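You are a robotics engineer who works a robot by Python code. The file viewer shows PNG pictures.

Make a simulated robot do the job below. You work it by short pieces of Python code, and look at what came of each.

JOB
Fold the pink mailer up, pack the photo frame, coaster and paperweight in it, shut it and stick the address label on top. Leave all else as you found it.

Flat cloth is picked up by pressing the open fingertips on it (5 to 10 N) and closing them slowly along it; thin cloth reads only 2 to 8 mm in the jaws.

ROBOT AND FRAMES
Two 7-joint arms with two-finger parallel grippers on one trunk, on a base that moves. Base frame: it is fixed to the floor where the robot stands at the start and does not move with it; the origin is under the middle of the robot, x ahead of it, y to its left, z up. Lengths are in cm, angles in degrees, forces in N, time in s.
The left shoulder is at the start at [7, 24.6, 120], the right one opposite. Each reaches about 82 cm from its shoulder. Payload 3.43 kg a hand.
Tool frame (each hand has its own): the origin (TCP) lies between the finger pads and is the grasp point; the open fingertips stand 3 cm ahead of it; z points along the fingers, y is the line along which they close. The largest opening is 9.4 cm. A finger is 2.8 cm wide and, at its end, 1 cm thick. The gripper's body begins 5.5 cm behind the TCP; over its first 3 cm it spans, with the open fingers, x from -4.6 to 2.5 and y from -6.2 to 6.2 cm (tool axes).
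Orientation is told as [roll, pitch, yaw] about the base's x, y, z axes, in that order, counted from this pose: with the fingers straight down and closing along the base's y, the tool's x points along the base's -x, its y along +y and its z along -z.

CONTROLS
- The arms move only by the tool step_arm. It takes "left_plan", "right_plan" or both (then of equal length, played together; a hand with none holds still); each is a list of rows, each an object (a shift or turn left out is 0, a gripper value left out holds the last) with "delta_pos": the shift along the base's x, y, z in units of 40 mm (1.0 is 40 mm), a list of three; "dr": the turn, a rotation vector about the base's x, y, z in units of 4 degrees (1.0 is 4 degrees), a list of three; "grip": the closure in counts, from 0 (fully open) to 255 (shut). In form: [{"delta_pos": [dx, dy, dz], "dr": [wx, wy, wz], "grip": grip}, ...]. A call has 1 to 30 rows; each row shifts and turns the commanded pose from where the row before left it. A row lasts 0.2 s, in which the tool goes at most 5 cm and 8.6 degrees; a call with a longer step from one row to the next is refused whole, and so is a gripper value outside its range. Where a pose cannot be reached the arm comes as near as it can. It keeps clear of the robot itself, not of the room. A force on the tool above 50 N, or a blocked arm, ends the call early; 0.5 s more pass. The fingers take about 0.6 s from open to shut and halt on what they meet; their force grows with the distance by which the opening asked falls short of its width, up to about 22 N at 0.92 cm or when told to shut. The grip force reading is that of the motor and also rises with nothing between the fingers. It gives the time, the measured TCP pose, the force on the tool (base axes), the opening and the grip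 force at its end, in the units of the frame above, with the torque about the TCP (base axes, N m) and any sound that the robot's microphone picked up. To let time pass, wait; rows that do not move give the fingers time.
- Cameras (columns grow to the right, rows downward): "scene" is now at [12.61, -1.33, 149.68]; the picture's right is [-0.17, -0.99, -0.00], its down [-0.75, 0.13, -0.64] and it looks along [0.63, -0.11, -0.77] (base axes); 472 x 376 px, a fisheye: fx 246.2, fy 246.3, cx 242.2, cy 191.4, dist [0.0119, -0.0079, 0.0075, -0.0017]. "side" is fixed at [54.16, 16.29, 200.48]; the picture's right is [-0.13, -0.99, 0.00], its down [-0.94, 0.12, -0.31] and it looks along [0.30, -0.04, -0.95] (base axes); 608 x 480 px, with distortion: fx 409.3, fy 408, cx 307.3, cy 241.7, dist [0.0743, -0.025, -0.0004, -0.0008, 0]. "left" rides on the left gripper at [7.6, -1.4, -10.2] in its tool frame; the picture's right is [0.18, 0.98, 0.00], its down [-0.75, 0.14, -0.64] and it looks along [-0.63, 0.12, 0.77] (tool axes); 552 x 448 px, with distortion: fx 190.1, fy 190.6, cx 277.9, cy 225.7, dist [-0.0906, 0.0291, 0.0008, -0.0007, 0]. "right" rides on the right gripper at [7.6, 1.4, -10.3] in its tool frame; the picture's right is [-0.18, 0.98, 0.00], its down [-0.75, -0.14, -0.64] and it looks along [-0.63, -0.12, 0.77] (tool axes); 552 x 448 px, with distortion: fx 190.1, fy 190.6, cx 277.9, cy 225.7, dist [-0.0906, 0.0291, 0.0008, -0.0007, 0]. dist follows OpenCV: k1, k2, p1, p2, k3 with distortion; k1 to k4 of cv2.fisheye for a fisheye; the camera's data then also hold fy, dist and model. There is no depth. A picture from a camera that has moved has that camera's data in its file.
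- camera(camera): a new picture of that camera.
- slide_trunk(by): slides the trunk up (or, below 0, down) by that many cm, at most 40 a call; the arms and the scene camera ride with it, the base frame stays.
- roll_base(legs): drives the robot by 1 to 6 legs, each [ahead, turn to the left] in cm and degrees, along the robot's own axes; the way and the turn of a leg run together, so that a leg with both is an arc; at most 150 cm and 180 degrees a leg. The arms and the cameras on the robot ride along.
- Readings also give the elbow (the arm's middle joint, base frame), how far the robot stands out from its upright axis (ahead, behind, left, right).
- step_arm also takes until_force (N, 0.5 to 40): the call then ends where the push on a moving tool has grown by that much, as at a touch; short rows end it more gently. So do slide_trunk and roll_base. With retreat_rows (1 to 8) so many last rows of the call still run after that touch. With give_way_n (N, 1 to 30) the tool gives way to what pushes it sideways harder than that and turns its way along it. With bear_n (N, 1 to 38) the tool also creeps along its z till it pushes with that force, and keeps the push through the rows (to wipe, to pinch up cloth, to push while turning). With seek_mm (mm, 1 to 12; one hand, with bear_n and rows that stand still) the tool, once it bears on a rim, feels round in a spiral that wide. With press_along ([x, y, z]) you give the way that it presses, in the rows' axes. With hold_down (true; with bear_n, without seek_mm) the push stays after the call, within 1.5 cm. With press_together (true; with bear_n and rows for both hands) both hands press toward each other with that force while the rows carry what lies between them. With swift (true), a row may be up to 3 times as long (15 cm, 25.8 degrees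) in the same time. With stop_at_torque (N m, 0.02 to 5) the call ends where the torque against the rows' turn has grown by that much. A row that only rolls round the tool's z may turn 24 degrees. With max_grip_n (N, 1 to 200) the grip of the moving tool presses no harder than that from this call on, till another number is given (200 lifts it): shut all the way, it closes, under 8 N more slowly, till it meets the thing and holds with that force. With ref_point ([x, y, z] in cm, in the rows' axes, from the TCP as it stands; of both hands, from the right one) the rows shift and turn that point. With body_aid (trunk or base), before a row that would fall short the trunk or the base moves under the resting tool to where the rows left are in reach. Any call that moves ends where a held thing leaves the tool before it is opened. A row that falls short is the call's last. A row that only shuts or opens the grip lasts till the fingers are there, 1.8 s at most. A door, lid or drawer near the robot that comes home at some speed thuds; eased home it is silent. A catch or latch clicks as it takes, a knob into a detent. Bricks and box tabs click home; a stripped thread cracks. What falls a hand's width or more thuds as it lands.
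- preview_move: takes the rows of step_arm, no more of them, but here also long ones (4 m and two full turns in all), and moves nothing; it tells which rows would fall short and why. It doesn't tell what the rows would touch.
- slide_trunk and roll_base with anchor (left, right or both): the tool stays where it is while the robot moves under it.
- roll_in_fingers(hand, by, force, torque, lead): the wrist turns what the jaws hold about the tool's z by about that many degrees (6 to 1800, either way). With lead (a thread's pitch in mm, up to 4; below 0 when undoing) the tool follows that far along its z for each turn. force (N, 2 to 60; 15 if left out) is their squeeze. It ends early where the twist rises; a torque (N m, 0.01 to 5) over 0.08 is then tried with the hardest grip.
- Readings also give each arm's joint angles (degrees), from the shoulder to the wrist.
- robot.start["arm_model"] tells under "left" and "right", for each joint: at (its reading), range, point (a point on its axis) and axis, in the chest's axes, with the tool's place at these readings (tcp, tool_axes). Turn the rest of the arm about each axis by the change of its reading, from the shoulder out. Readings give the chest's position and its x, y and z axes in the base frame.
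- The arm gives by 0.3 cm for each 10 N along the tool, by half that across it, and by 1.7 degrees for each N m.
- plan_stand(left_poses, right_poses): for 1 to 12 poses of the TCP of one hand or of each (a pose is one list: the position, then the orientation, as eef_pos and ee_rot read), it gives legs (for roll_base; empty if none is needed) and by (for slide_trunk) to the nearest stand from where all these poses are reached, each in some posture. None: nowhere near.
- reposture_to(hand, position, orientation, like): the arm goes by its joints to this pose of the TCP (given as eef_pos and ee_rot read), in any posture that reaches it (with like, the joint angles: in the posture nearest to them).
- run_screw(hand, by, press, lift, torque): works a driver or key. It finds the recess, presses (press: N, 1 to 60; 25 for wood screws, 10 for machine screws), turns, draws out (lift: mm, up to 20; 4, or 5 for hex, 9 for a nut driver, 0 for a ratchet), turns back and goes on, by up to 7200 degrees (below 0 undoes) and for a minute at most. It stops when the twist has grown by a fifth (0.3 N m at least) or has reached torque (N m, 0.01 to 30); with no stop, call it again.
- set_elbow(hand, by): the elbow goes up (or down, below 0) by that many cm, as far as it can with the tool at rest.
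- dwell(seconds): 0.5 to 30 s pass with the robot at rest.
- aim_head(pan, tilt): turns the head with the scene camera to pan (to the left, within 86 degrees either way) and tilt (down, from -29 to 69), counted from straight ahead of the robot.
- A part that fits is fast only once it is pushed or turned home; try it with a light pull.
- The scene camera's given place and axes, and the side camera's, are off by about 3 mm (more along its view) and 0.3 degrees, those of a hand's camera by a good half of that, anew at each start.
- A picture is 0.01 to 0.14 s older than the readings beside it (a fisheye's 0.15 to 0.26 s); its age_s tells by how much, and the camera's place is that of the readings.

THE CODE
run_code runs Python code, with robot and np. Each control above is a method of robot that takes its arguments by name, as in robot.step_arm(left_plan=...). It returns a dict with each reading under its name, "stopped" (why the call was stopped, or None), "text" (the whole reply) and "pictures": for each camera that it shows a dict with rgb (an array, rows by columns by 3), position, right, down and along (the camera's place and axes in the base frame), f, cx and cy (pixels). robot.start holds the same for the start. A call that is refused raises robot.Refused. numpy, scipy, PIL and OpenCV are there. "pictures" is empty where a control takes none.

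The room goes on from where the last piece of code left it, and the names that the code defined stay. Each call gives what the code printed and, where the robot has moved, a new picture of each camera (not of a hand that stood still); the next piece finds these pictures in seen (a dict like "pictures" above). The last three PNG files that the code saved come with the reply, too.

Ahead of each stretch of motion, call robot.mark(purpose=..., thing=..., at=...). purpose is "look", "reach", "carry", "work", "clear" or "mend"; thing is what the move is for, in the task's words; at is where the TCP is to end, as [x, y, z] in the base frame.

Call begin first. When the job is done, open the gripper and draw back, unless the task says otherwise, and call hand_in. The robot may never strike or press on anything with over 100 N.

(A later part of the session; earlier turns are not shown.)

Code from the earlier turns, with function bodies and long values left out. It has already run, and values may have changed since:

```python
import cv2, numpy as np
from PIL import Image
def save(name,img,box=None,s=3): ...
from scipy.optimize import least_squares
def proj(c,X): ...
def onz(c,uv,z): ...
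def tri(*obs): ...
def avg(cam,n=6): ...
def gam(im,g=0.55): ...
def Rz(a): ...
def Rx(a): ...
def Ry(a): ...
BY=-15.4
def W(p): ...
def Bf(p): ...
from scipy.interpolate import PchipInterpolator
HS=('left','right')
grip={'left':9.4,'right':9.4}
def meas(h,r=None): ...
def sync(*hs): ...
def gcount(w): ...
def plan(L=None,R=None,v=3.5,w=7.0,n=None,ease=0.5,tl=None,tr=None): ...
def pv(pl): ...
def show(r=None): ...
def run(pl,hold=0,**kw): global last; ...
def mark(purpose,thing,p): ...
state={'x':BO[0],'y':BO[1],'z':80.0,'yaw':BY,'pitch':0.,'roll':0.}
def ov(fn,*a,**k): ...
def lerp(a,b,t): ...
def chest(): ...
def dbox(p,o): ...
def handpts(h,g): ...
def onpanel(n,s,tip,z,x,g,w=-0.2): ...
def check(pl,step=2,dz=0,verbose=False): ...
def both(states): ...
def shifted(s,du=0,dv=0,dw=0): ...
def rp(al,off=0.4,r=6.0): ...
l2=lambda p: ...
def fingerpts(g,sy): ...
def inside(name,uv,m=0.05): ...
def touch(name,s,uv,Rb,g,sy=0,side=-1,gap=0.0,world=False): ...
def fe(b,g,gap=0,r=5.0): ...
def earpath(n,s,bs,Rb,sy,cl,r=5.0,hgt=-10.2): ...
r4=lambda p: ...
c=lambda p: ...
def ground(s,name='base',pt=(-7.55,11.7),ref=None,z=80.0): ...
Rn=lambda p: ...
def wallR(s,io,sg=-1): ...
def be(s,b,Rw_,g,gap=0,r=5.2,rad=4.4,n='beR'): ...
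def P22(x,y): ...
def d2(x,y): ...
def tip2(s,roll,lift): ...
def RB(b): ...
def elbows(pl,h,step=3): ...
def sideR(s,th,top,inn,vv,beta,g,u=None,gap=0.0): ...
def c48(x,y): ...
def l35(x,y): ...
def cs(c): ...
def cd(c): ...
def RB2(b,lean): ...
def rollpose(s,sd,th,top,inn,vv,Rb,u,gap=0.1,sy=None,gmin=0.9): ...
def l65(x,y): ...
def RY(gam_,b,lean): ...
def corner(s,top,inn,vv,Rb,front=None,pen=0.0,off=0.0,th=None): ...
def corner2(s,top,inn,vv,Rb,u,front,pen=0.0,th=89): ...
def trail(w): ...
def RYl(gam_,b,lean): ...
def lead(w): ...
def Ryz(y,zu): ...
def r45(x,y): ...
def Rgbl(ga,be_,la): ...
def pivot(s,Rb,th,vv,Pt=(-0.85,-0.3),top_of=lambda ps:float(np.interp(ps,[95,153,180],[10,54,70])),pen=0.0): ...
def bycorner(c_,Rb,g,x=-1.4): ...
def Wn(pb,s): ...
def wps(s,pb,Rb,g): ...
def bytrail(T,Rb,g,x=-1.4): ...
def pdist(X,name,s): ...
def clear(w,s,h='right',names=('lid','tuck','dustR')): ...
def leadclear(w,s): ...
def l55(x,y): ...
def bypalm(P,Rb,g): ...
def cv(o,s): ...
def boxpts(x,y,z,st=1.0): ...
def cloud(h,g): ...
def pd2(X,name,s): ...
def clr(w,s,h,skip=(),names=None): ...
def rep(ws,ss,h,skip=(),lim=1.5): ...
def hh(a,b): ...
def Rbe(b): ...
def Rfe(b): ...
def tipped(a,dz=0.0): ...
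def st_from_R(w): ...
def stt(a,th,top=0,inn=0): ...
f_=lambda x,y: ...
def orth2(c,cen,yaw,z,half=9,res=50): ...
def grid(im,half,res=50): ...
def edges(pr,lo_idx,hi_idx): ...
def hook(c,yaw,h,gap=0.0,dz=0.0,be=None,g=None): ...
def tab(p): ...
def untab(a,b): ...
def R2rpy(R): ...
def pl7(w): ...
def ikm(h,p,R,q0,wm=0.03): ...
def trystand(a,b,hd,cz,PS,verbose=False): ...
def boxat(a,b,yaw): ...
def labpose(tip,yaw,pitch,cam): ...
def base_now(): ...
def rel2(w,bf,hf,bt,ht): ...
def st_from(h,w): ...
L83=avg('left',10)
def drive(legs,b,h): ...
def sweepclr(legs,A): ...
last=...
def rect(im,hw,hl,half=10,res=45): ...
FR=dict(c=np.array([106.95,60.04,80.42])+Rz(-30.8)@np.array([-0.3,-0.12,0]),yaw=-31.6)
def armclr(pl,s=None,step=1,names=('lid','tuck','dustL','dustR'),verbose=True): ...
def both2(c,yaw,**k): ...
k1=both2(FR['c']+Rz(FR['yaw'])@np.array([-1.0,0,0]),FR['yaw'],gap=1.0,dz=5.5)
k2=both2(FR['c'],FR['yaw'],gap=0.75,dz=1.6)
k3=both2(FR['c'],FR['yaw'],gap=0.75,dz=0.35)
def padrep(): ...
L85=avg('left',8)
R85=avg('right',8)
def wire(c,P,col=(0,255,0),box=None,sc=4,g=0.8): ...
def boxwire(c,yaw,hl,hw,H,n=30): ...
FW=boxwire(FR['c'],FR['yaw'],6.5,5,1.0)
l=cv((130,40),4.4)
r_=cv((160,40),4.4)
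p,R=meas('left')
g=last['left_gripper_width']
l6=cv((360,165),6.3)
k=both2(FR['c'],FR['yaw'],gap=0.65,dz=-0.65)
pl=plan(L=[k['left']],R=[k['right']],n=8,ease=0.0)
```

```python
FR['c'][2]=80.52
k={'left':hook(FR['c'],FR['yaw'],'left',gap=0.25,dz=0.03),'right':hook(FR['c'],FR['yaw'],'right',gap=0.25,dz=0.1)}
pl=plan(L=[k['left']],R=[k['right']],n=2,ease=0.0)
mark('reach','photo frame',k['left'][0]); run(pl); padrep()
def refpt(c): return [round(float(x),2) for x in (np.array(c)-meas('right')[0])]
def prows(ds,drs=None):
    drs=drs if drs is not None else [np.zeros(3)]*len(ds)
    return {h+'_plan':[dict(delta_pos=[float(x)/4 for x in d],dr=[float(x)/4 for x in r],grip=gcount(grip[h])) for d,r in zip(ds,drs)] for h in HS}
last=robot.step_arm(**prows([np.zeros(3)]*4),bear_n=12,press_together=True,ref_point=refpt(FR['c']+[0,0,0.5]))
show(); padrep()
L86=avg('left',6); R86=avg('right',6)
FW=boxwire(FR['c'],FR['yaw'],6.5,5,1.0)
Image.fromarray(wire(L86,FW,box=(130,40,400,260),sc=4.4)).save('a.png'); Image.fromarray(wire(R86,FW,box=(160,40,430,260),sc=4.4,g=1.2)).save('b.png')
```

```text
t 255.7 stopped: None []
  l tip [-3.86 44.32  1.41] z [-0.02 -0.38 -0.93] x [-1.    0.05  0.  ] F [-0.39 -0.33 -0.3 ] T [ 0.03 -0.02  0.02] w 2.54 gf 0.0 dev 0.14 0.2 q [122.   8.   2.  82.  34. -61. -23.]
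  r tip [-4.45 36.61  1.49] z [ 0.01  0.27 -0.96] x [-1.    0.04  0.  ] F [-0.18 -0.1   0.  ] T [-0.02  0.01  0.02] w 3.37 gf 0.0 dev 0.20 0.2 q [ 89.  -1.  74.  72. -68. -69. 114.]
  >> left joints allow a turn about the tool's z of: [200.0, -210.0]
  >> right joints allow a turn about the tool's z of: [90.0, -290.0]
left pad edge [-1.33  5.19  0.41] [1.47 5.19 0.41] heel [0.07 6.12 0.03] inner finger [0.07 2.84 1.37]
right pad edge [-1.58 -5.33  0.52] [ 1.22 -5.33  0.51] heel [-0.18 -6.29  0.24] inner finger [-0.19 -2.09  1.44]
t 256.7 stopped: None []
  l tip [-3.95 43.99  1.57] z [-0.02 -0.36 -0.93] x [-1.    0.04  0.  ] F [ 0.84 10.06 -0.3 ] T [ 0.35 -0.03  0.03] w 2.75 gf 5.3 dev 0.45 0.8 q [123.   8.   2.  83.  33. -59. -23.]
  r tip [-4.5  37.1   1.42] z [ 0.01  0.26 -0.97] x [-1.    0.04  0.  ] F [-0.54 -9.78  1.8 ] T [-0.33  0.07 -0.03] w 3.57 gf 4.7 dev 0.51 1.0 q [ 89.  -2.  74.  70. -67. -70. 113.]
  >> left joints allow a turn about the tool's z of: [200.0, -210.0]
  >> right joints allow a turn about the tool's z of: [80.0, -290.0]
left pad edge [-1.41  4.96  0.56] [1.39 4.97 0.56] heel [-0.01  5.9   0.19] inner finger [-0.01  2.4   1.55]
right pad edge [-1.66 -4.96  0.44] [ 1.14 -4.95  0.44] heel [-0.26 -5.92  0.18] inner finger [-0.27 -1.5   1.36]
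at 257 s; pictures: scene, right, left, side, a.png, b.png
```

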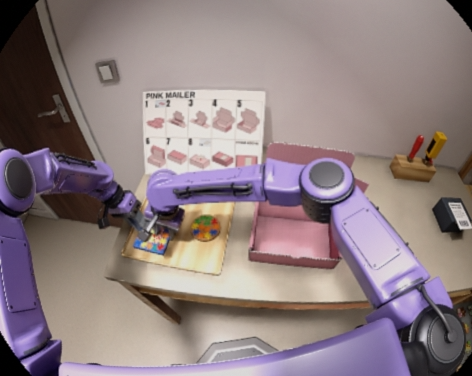

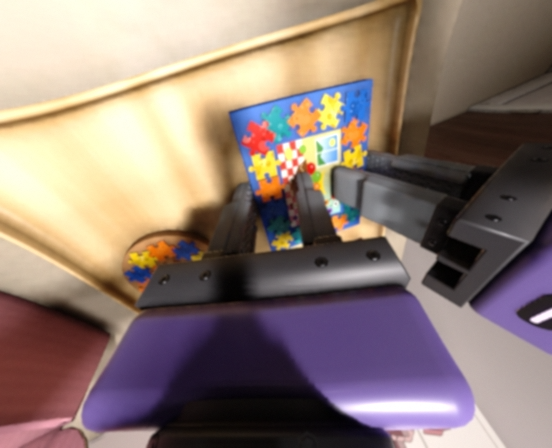

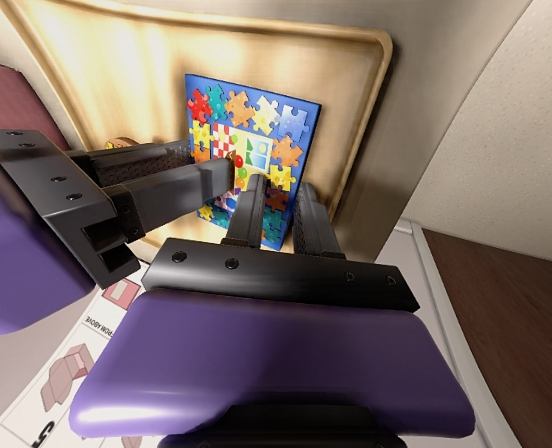

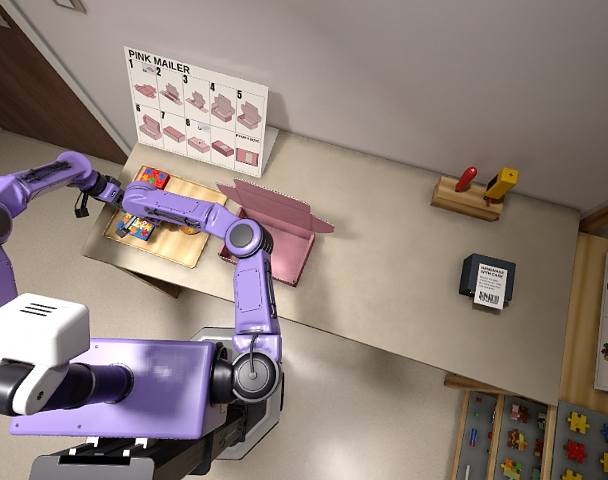

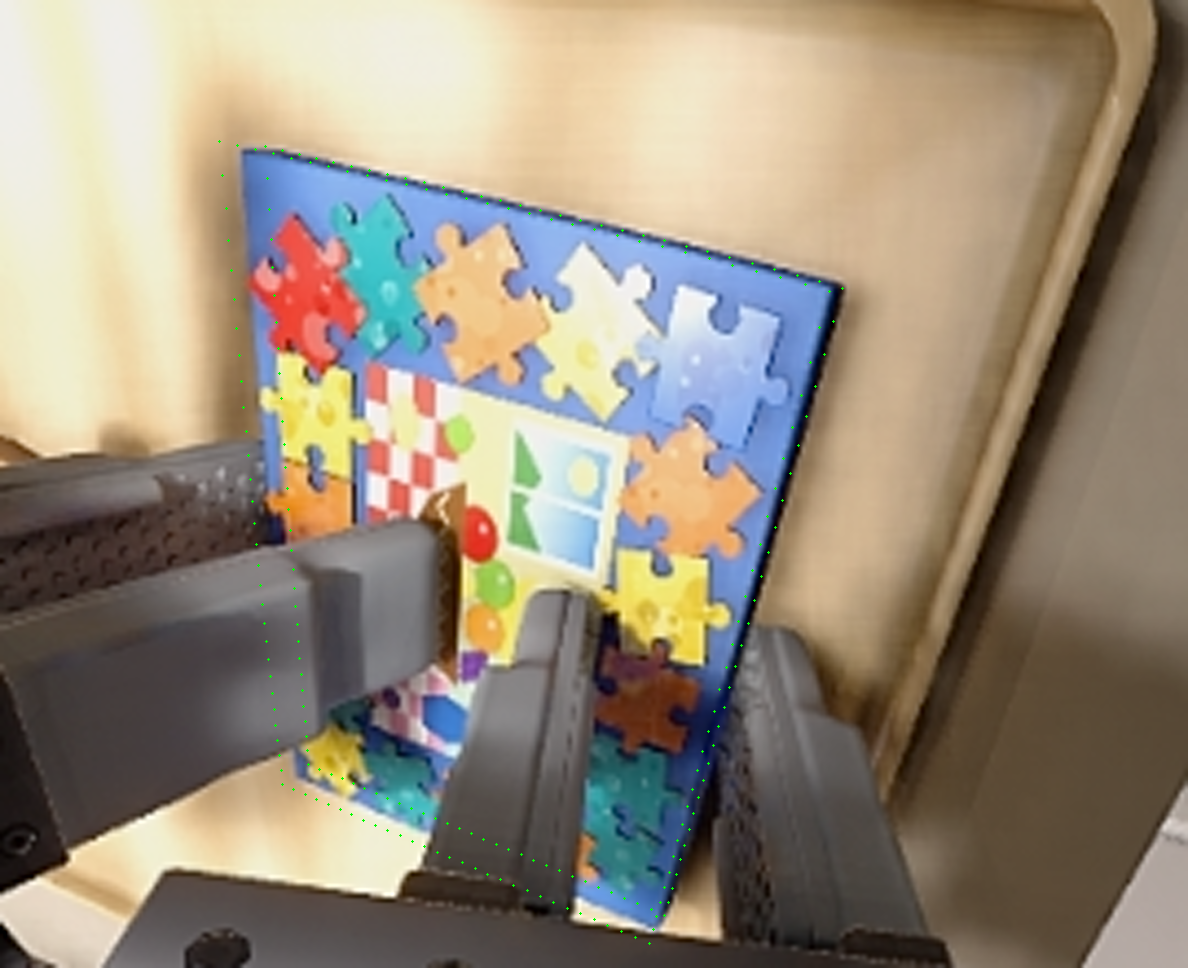

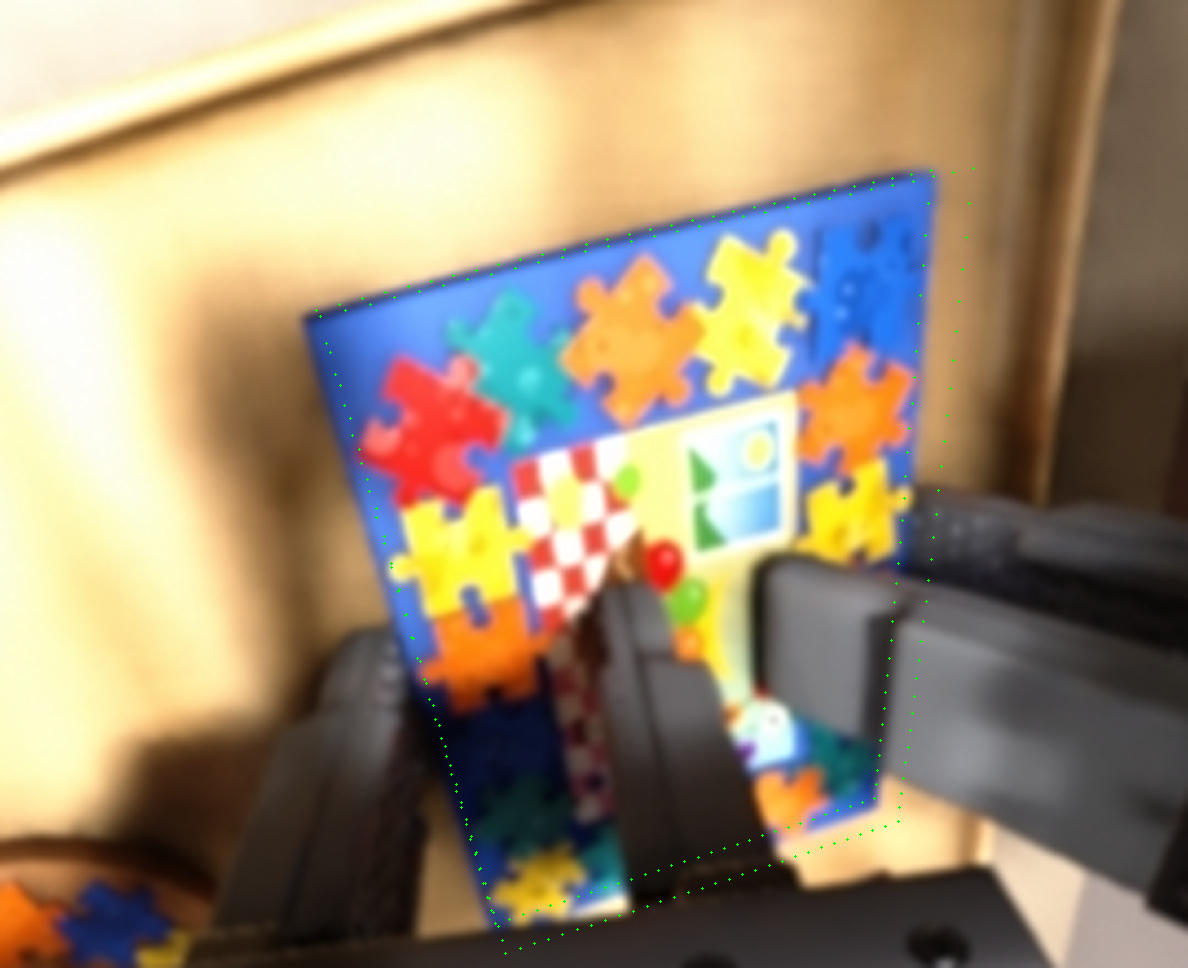

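```python
def padmid():
    P=[]
    for h,sg in(('left',1),('right',-1)):
        p,R=meas(h); P.append(p+R@np.array([0,sg*last[h+'_gripper_width']/2,3]))
    d=P[0]-P[1]; return (P[0]+P[1])/2,np.linalg.norm(d),np.degrees(np.arctan2(-d[0],d[1])),d[2]
m0=padmid(); print(m0); OFF=FR['c']-m0[0]; RL0=meas('left')[1]
mark('carry','photo frame',meas('left')[0]+[0,0,3])
last=robot.step_arm(**prows([np.array([0,0,z]) for z in(0.3,0.7,1.0,1.0)]),bear_n=14,press_together=True,ref_point=refpt(m0[0]))
show(); m=padmid(); print(m)
L87=avg('left',4); R87=avg('right',4)
FW=boxwire(m[0]+OFF,FR['yaw'],6.5,5,1.0)
Image.fromarray(wire(L87,FW,box=(130,40,400,260),sc=4.4)).save('a.png'); Image.fromarray(wire(R87,FW,box=(160,40,430,260),sc=4.4,g=1.2)).save('b.png')
```

```text
(array([106.77,  59.95,  81.02]), np.float64(9.921128501968978), np.float64(-32.82989935765673), np.float64(0.11555916964555024))
t 258.2 stopped: None []
  l tip [-3.9  44.06  4.55] z [-0.01 -0.36 -0.93] x [-1.    0.04 -0.  ] F [ 0.89 12.26  0.2 ] T [ 0.41 -0.1   0.05] w 2.79 gf 5.5 dev 3.08 1.1 q [128.   8.   2.  85.  33. -62. -20.]
  r tip [-4.41 37.09  4.23] z [ 0.01  0.26 -0.97] x [-1.    0.04 -0.  ] F [ -2.  -12.3  -0.4] T [-0.44  0.1  -0.03] w 3.64 gf 6.2 dev 2.80 1.2 q [ 93.  -2.  75.  72. -64. -72. 114.]
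  >> left joints allow a turn about the tool's z of: [200.0, -200.0]
  >> right joints allow a turn about the tool's z of: [80.0, -290.0]
(array([106.85,  59.94,  83.91]), np.float64(10.056133723367198), np.float64(-32.56643057384243), np.float64(0.28510303677374793))
at 258 s; pictures: scene, right, left, side, a.png, b.png
```

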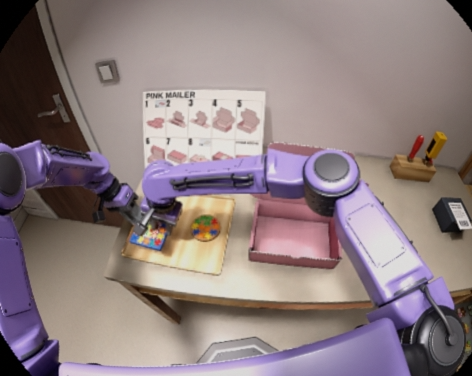

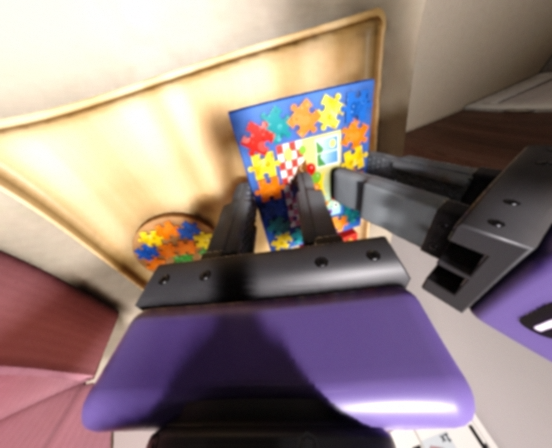

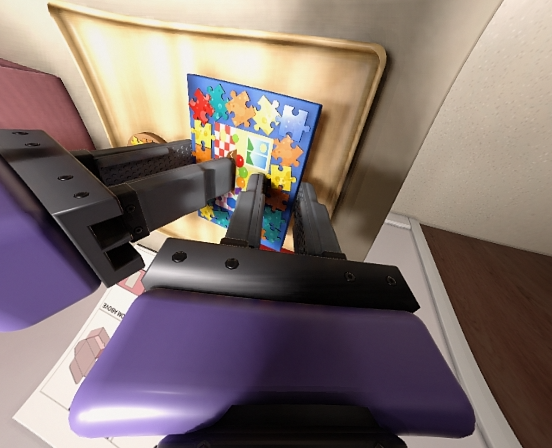

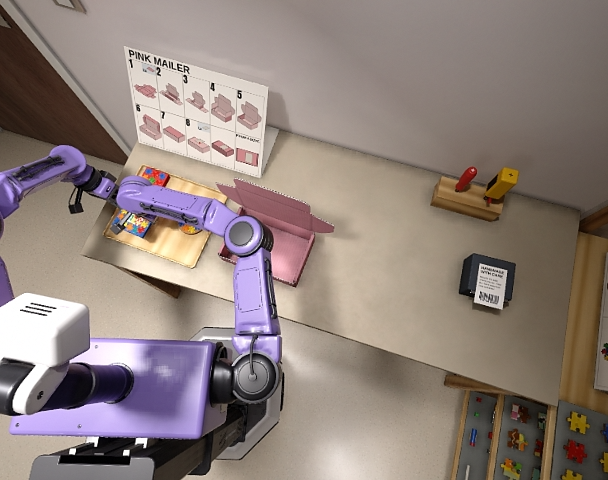

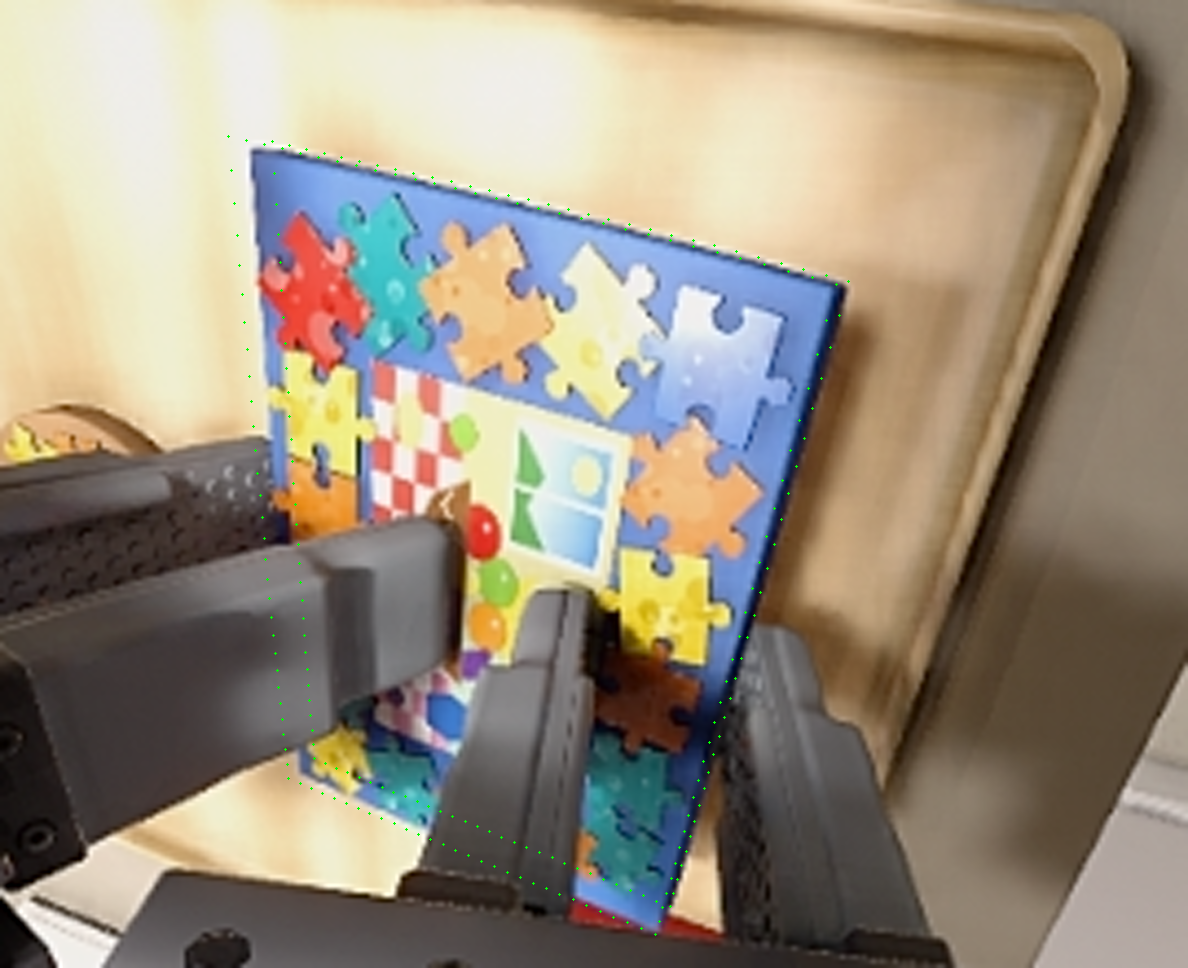

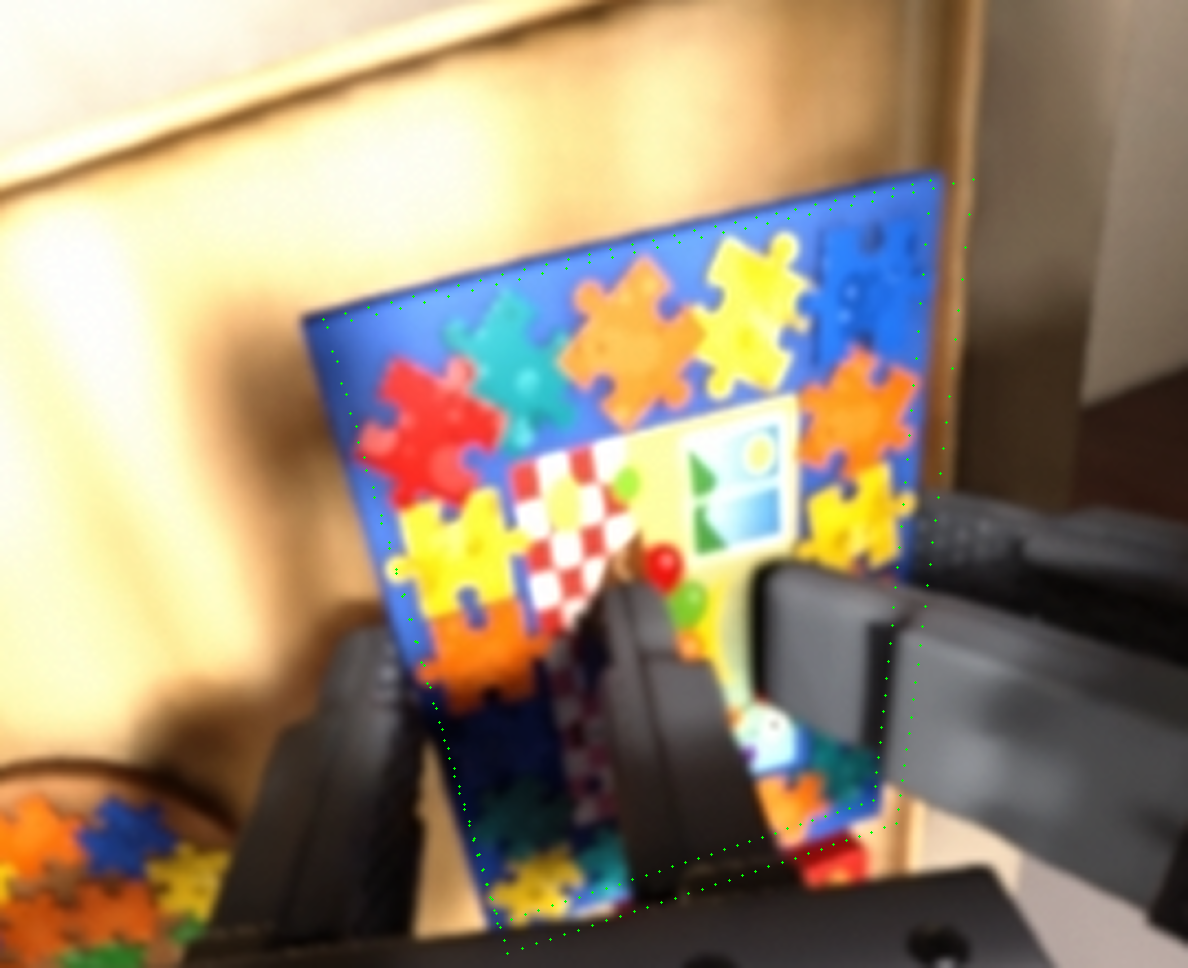

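```python
m=padmid(); c0=m[0]+OFF; print(Bf(c0))
K=np.array([Bf(c0),(-3.8,37,6.0),(-3.0,29,8.6),(-2.2,20,9.3),(-1.3,8,9.3),(-0.6,0.5,9.1),(-0.5,-1.5,8.7)])
d=np.r_[0,np.cumsum(np.linalg.norm(np.diff(K,axis=0),axis=1))]; f=PchipInterpolator(d/d[-1],K)
N=30; sp=np.minimum(1,np.minimum((np.arange(N)+1)/5,(N-np.arange(N))/5)); t=np.r_[0,np.cumsum(sp)]/sp.sum()
Pw=np.array([W(p) for p in f(t)]); ds=np.diff(Pw,axis=0); drs=[np.array([0,0,(BY-FR['yaw'])*x]) for x in np.diff(t)]
print('max step',np.linalg.norm(ds,axis=1).max())
r=robot.preview_move(**prows(ds)); print(r['text'])
if 'fall short' not in r['text']:
    mark('carry','photo frame',meas('left')[0]+ds.sum(0))
    last=robot.step_arm(**prows(ds,drs),bear_n=16,press_together=True,ref_point=refpt(m[0]))
    show(); m=padmid(); print(m,Bf(m[0]+OFF))
    L88=avg('left',6); R88=avg('right',6)
    FW=boxwire(m[0]+OFF,BY,6.5,5,1.0)
    ov('a.png',dict(L88,rgb=wire(L88,FW,(255,255,0),(0,0,552,448),1,1.0)),state,box=(40,0,460,300),sc=2.9); ov('b.png',dict(R88,rgb=wire(R88,FW,(255,255,0),(0,0,552,448),1,1.0)),state,box=(90,0,510,300),sc=2.9)
```

```text
[-4.02 40.34  3.41]
max step 1.7042437937605757
every row is in reach
t 263.0 stopped: stopped in row 22 (right hand): the arm was blocked (hand on the other arm); the commanded pose is now the measured one []
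  l tip [-1.53 14.87 10.23] z [ 0.   -0.37 -0.93] x [-1.    0.01 -0.01] F [-0.59 -1.01 -0.2 ] T [ 0.05 -0.01  0.01] w 2.52 gf 0.0 dev 30.90 1.9 q [140. -18.  25.  90.  40. -53.   6.]
  r tip [-1.89  9.95 10.31] z [ 0.    0.28 -0.96] x [-1.    0.01  0.  ] F [-0.25 -0.37  0.5 ] T [0.   0.   0.01] w 3.4 gf 0.1 dev 28.28 1.9 q [113.  52.  64. 122. -61. -71. 104.]
  >> left joints allow a turn about the tool's z of: [250.0, 0.0]
  >> right joints allow a turn about the tool's z of: [170.0, -280.0]
  >> the left upper arm leant on something, up to 33 N
  >> stops so far: 1
  >> stopped in row 22 (right hand): the arm was blocked (hand on the other arm); the commanded pose is now the measured one
(array([95.38, 34.09, 89.8 ]), np.float64(7.730280188968105), np.float64(-31.83027706053806), np.float64(-0.0680680963311886)) [-1.58 12.16  9.3 ]
at 263 s; pictures: scene, right, left, side, a.png, b.png
```

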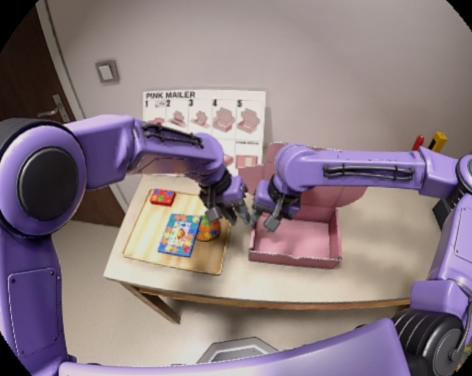

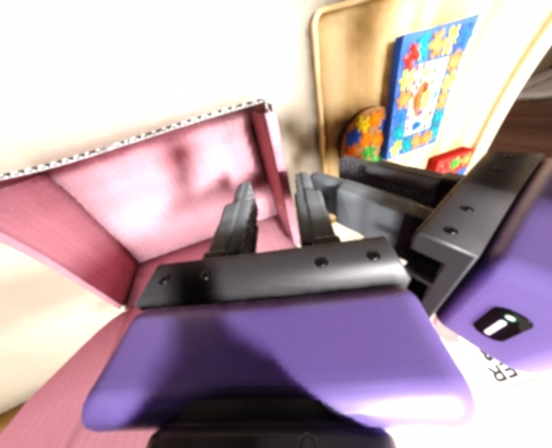

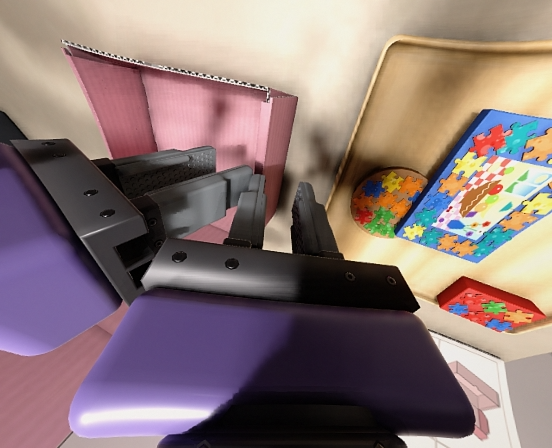

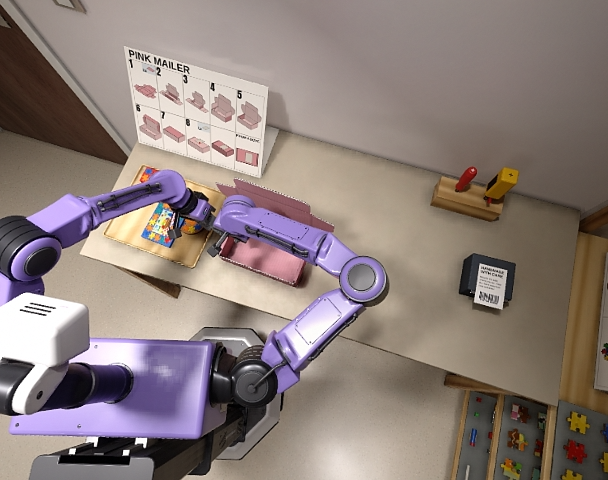

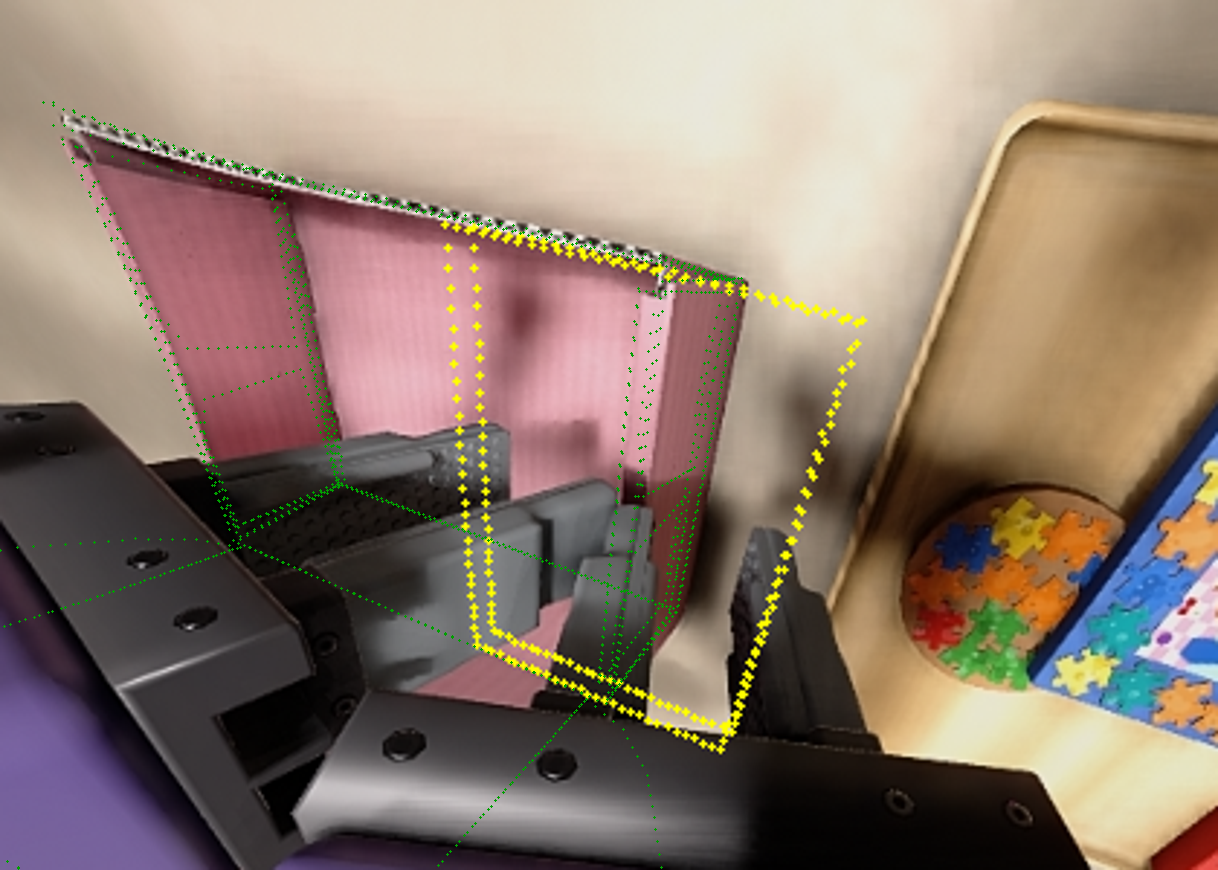

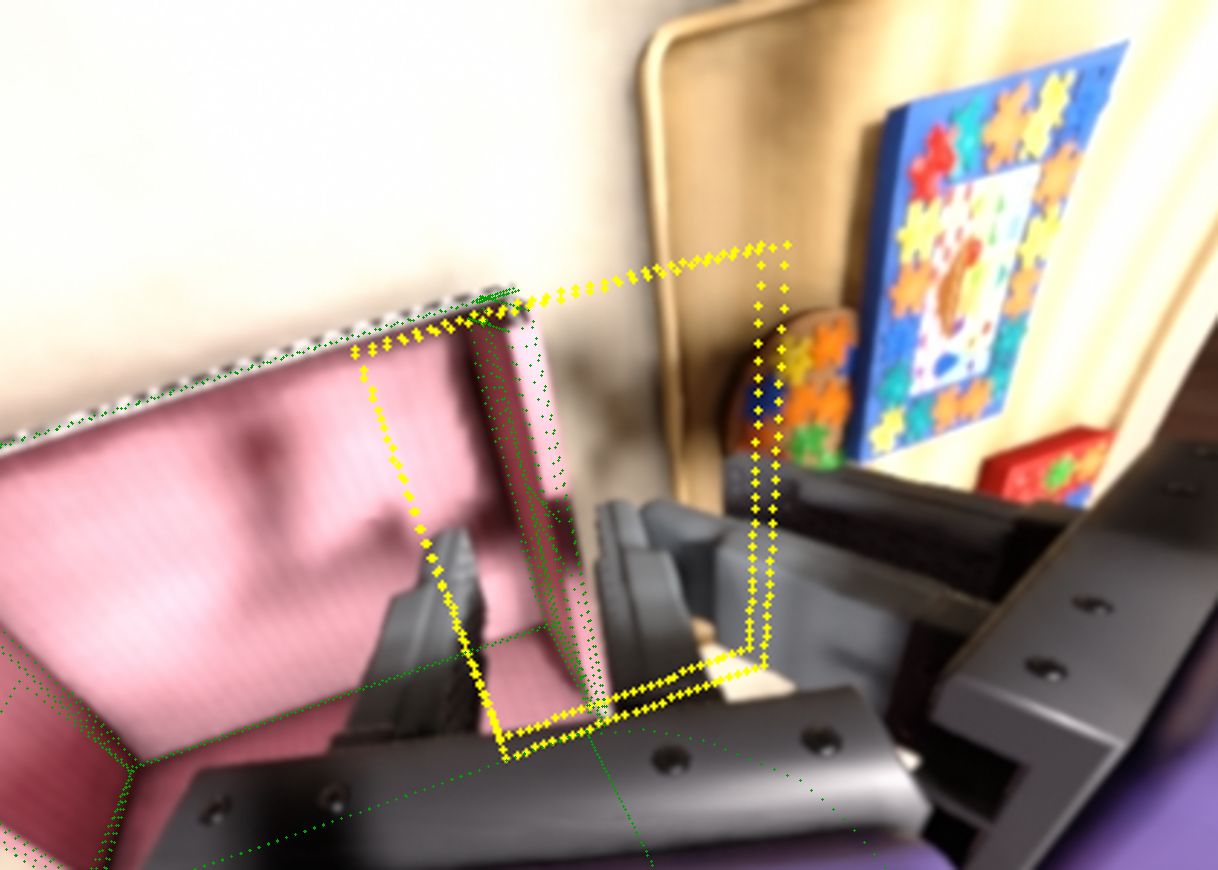

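```python
print(last['text'])
sync()
L88=avg('left',12); R88=avg('right',10); S88=avg('scene',10); D88=avg('side',10)
save('a.png',gam(L88['rgb'],1.0),(335,90,552,350),4.4)
save('b.png',gam(R88['rgb'],1.5),(325,0,500,185),6)
save('c.png',gam(S88['rgb'],1.0),(110,175,245,285),9)
cp,cR=chest(); print('L elbow in chest',((np.array(last['left_elbow'])-cp)@cR).round(1))
```

```text
t: 263.0
left_eef_pos: [97.37, 37.33, 93.02]
left_ee_rot: [-21.7, -0.3, -29.5]
left_contact_force: [-1.0, -0.6, -0.2]
left_torque: [0.04, -0.03, 0.01]
left_gripper_width: 2.52
left_finger_force: 0.0
left_joint angles: [139.9, -17.8, 24.9, 90.1, 39.6, -52.9, 6.2]
left_elbow: [81.24, 61.31, 131.6]
right_eef_pos: [93.73, 31.5, 93.19]
right_ee_rot: [16.2, 0.0, -29.5]
right_contact_force: [-0.4, -0.2, 0.5]
right_torque: [0.0, 0.0, 0.01]
right_gripper_width: 3.4
right_finger_force: 0.1
right_joint angles: [113.0, 52.2, 63.6, 121.6, -61.0, -70.8, 104.1]
right_elbow: [70.29, 2.02, 118.88]
left joints allow a turn about the tool's z of: [250.0, 0.0]
right joints allow a turn about the tool's z of: [170.0, -280.0]
the left upper arm leant on something, up to 33 N
trunk travel left (down, up): [-70.4, 13.6]
robot x, y, heading: [52.51, 51.24, -9.6]
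stands out: [54.5, 27.2, 31.5, 53.1]
chest position: [52.57, 51.45, 112.56]
chest axes: [[0.9857, -0.1688, -0.0001], [0.1688, 0.9857, 0.0001], [0.0001, -0.0001, 1.0]]
head pan, tilt: [-9.9, 50.0]
stops so far: 1
stopped in row 22 (right hand): the arm was blocked (hand on the other arm); the commanded pose is now the measured one
L elbow in chest [26.6 14.6 19. ]
at 263 s; pictures: a.png, b.png, c.png
```

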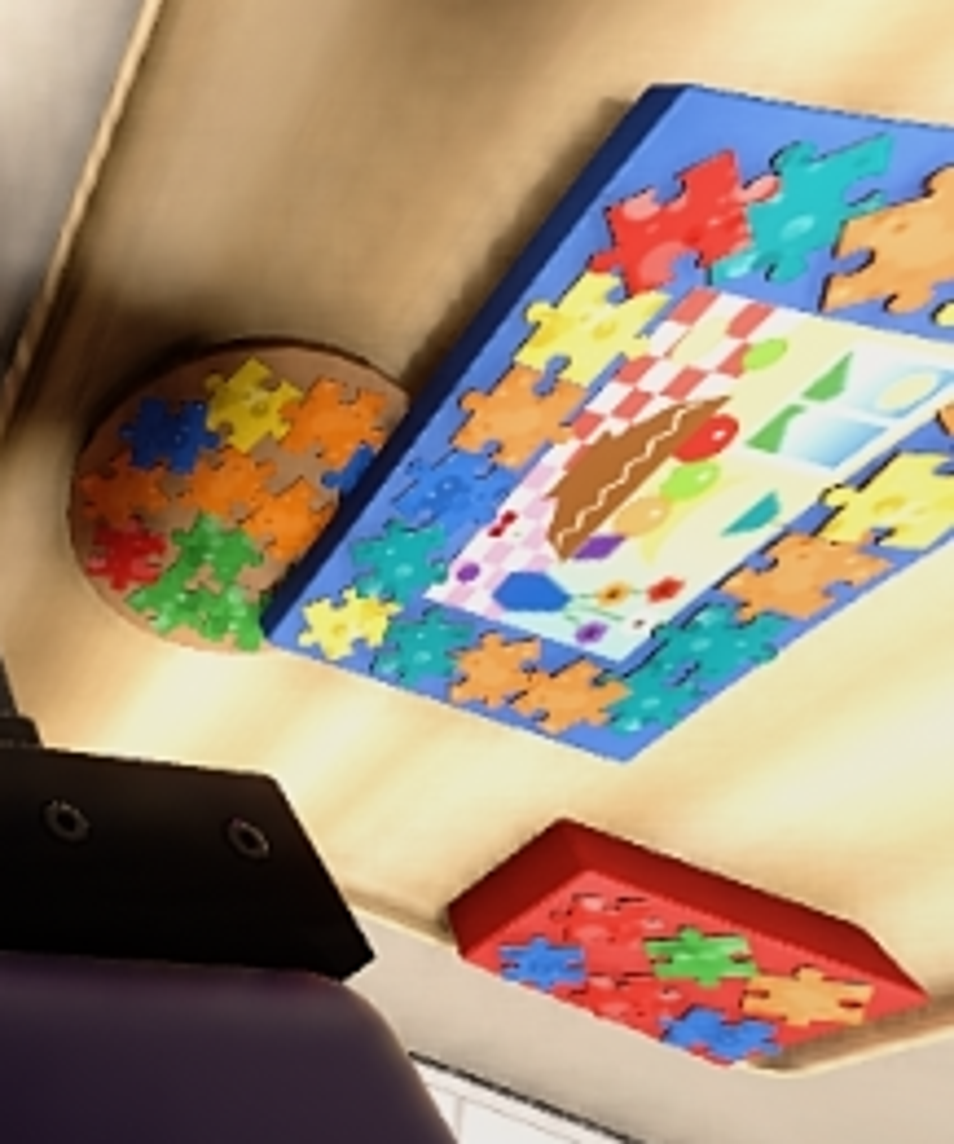

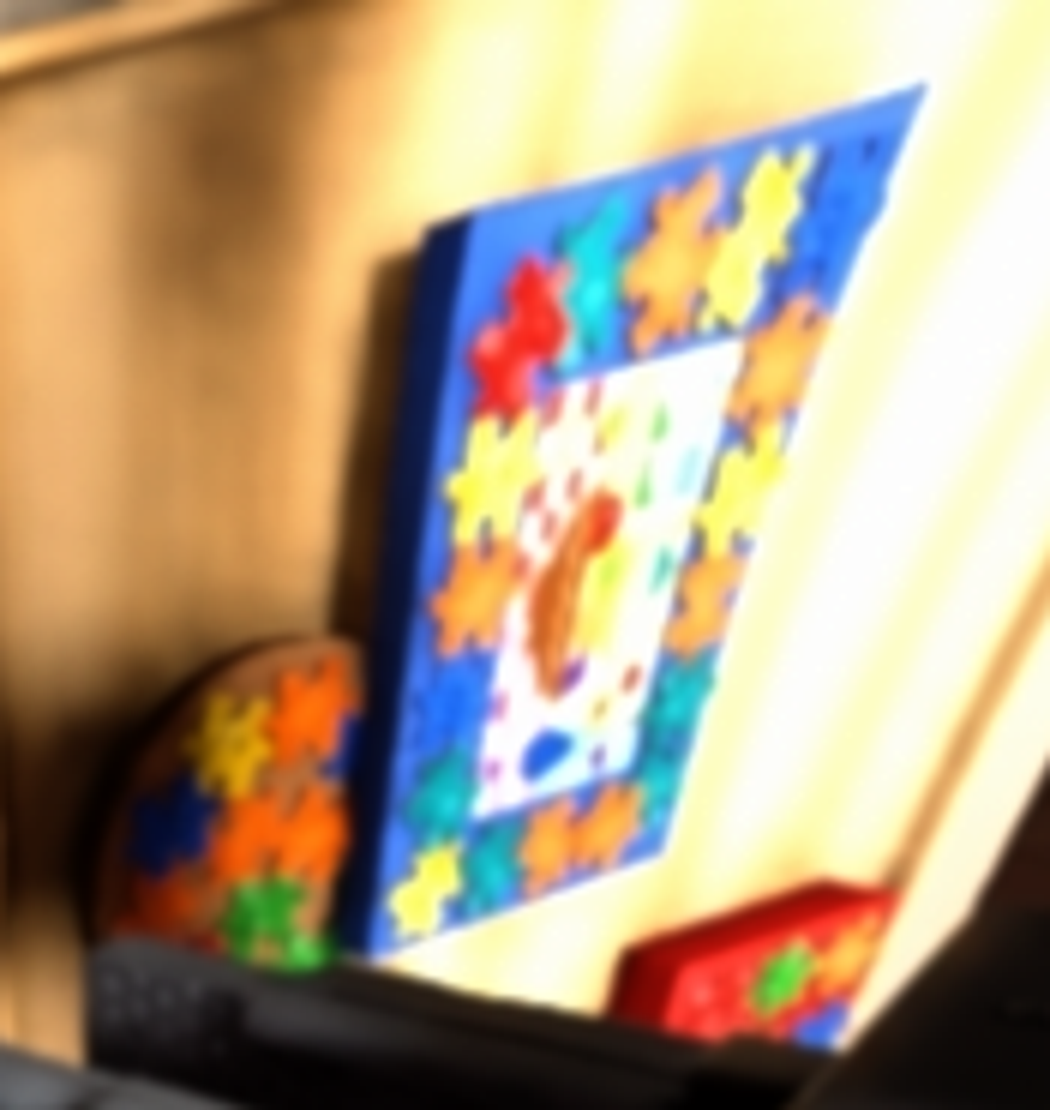

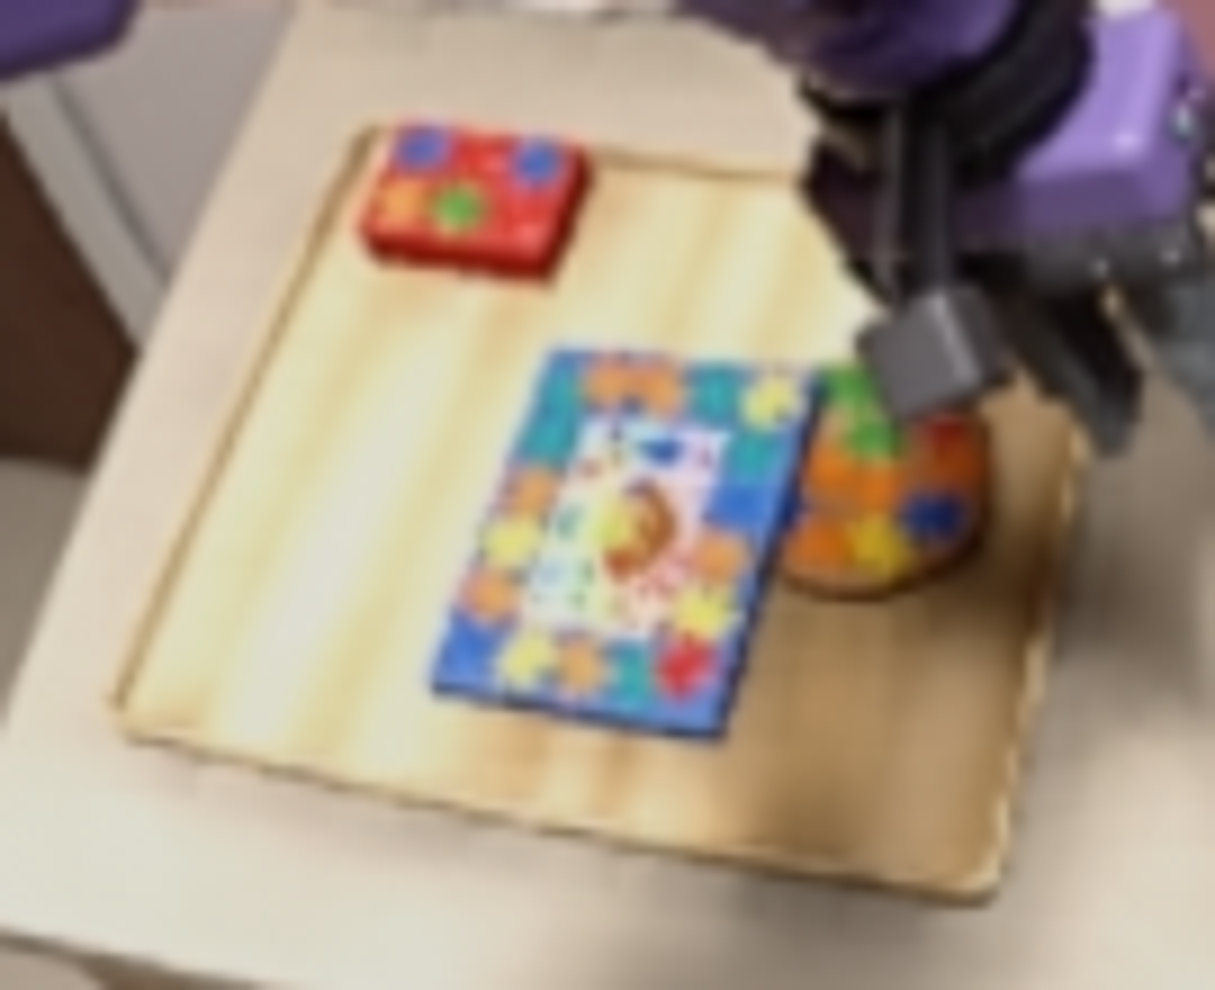

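```python
l=cv((335,90),4.4); r_=cv((325,0),6); s_=cv((110,175),9); Sc=cs(S88)
FC=dict(NR=(-6.5,-5),NL=(-6.5,5),FR=(6.5,-5),FL=(6.5,5))
fo=[(L88,'NR',1,l(693,86)),(L88,'NR',0,l(648,87)),(L88,'FR',1,l(268,640)),(L88,'FR',0,l(262,612)),(L88,'FL',1,l(625,763)),
(R88,'NR',1,r_(472,213)),(R88,'NR',0,r_(427,232)),(R88,'NL',1,r_(926,86)),(R88,'FL',1,r_(662,855)),(R88,'FR',1,r_(368,958)),(R88,'FR',0,r_(335,945)),
(Sc,'FL',1,s_(550,350)),(Sc,'FR',1,s_(815,368)),(Sc,'NR',1,s_(718,728)),(Sc,'NL',1,s_(433,683))]
def fpose(v): return Rz(v[3])@Ry(v[4])@Rx(v[5]),np.array(v[:3])
def fitframe(fo,v0,H=None):
    def f(v):
        R,t=fpose(v); h=v[6] if H is None else H
        return np.concatenate([proj(c,R@np.array([*FC[n],k*h])+t)[0]-np.array(uv) for c,n,k,uv in fo]+[[(v[6]-1)*0.1]])
    r=least_squares(f,list(v0)+[1.0],loss='soft_l1'); print(r.x.round(2),np.linalg.norm(r.fun[:-1].reshape(-1,2),axis=1).round(1)); return r.x
v=fitframe(fo,[102,53,80.8,-31,0,-4])
R_,t_=fpose(v)
for n in FC: print(n,'bottom',Bf(R_@np.array([*FC[n],0])+t_).round(2))
# coaster
cp_top=[l(*p) for p in[(70,500),(100,420),(170,372),(270,352),(350,365),(400,400),(90,580),(150,630),(220,650)]]
for z in(81.1,81.3):
    P=np.array([onz(L88,p,z)[0] for p in cp_top])[:,:2]; r=least_squares(lambda v:np.linalg.norm(P-v[:2],axis=1)-v[2],[103,45,4.5]); print(z,r.x.round(2),Bf(np.r_[r.x[:2],z]).round(2),r.fun.round(2))
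top=[l6(*p) for p in[(115,370),(170,300),(300,235),(450,195),(600,175),(750,180),(850,210),(877,245),(830,300),(720,375),(550,420),(350,440),(200,425)]]
bot=[l6(*p) for p in[(108,310),(150,240),(300,168),(450,125),(620,107),(750,118),(830,150)]]
def f(v):
    a=np.array([onz(L83,p,v[2]+v[3])[0] for p in top])[:,:2]; b=np.array([onz(L83,p,v[2])[0] for p in bot])[:,:2]
    return np.r_[np.linalg.norm(a-v[:2],axis=1)-4.5,np.linalg.norm(b-v[:2],axis=1)-4.5]
r=least_squares(f,[103.6,45.4,80.5,0.7]); print('coaster from L83',r.x.round(2),Bf(np.r_[r.x[:2],80]).round(2),r.fun.round(2))
```

```text
[103.55  52.8   80.64 -29.85  -1.99  -6.18   1.05] [0.2 0.9 0.5 0.8 1.1 0.6 1.4 0.3 0.3 1.  1.2 0.1 1.6 1.6 1.3]
NR bottom [-10.19  27.64   0.95]
NL bottom [-9.99 37.58 -0.13]
FR bottom [ 2.8  27.43  1.4 ]
FL bottom [ 3.   37.37  0.32]
81.1 [103.67  44.81   4.38] [ 0.37 25.57  1.1 ] [-0.05  0.1   0.   -0.05  0.02 -0.02 -0.04 -0.02  0.05]
81.3 [103.56  44.8    4.34] [ 0.28 25.5   1.3 ] [-0.05  0.1   0.   -0.05  0.02 -0.02 -0.04 -0.02  0.05]
coaster from L83 [103.86  45.04  80.52   0.96] [ 0.43 25.86  0.  ] [-0.06 -0.08  0.06  0.12  0.14  0.05 -0.04 -0.09 -0.28  0.18  0.2   0.02 -0.16 -0.05  0.06 -0.03  0.04  0.   -0.06 -0.09]
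at 263 s; pictures: none, as the robot has not moved
```

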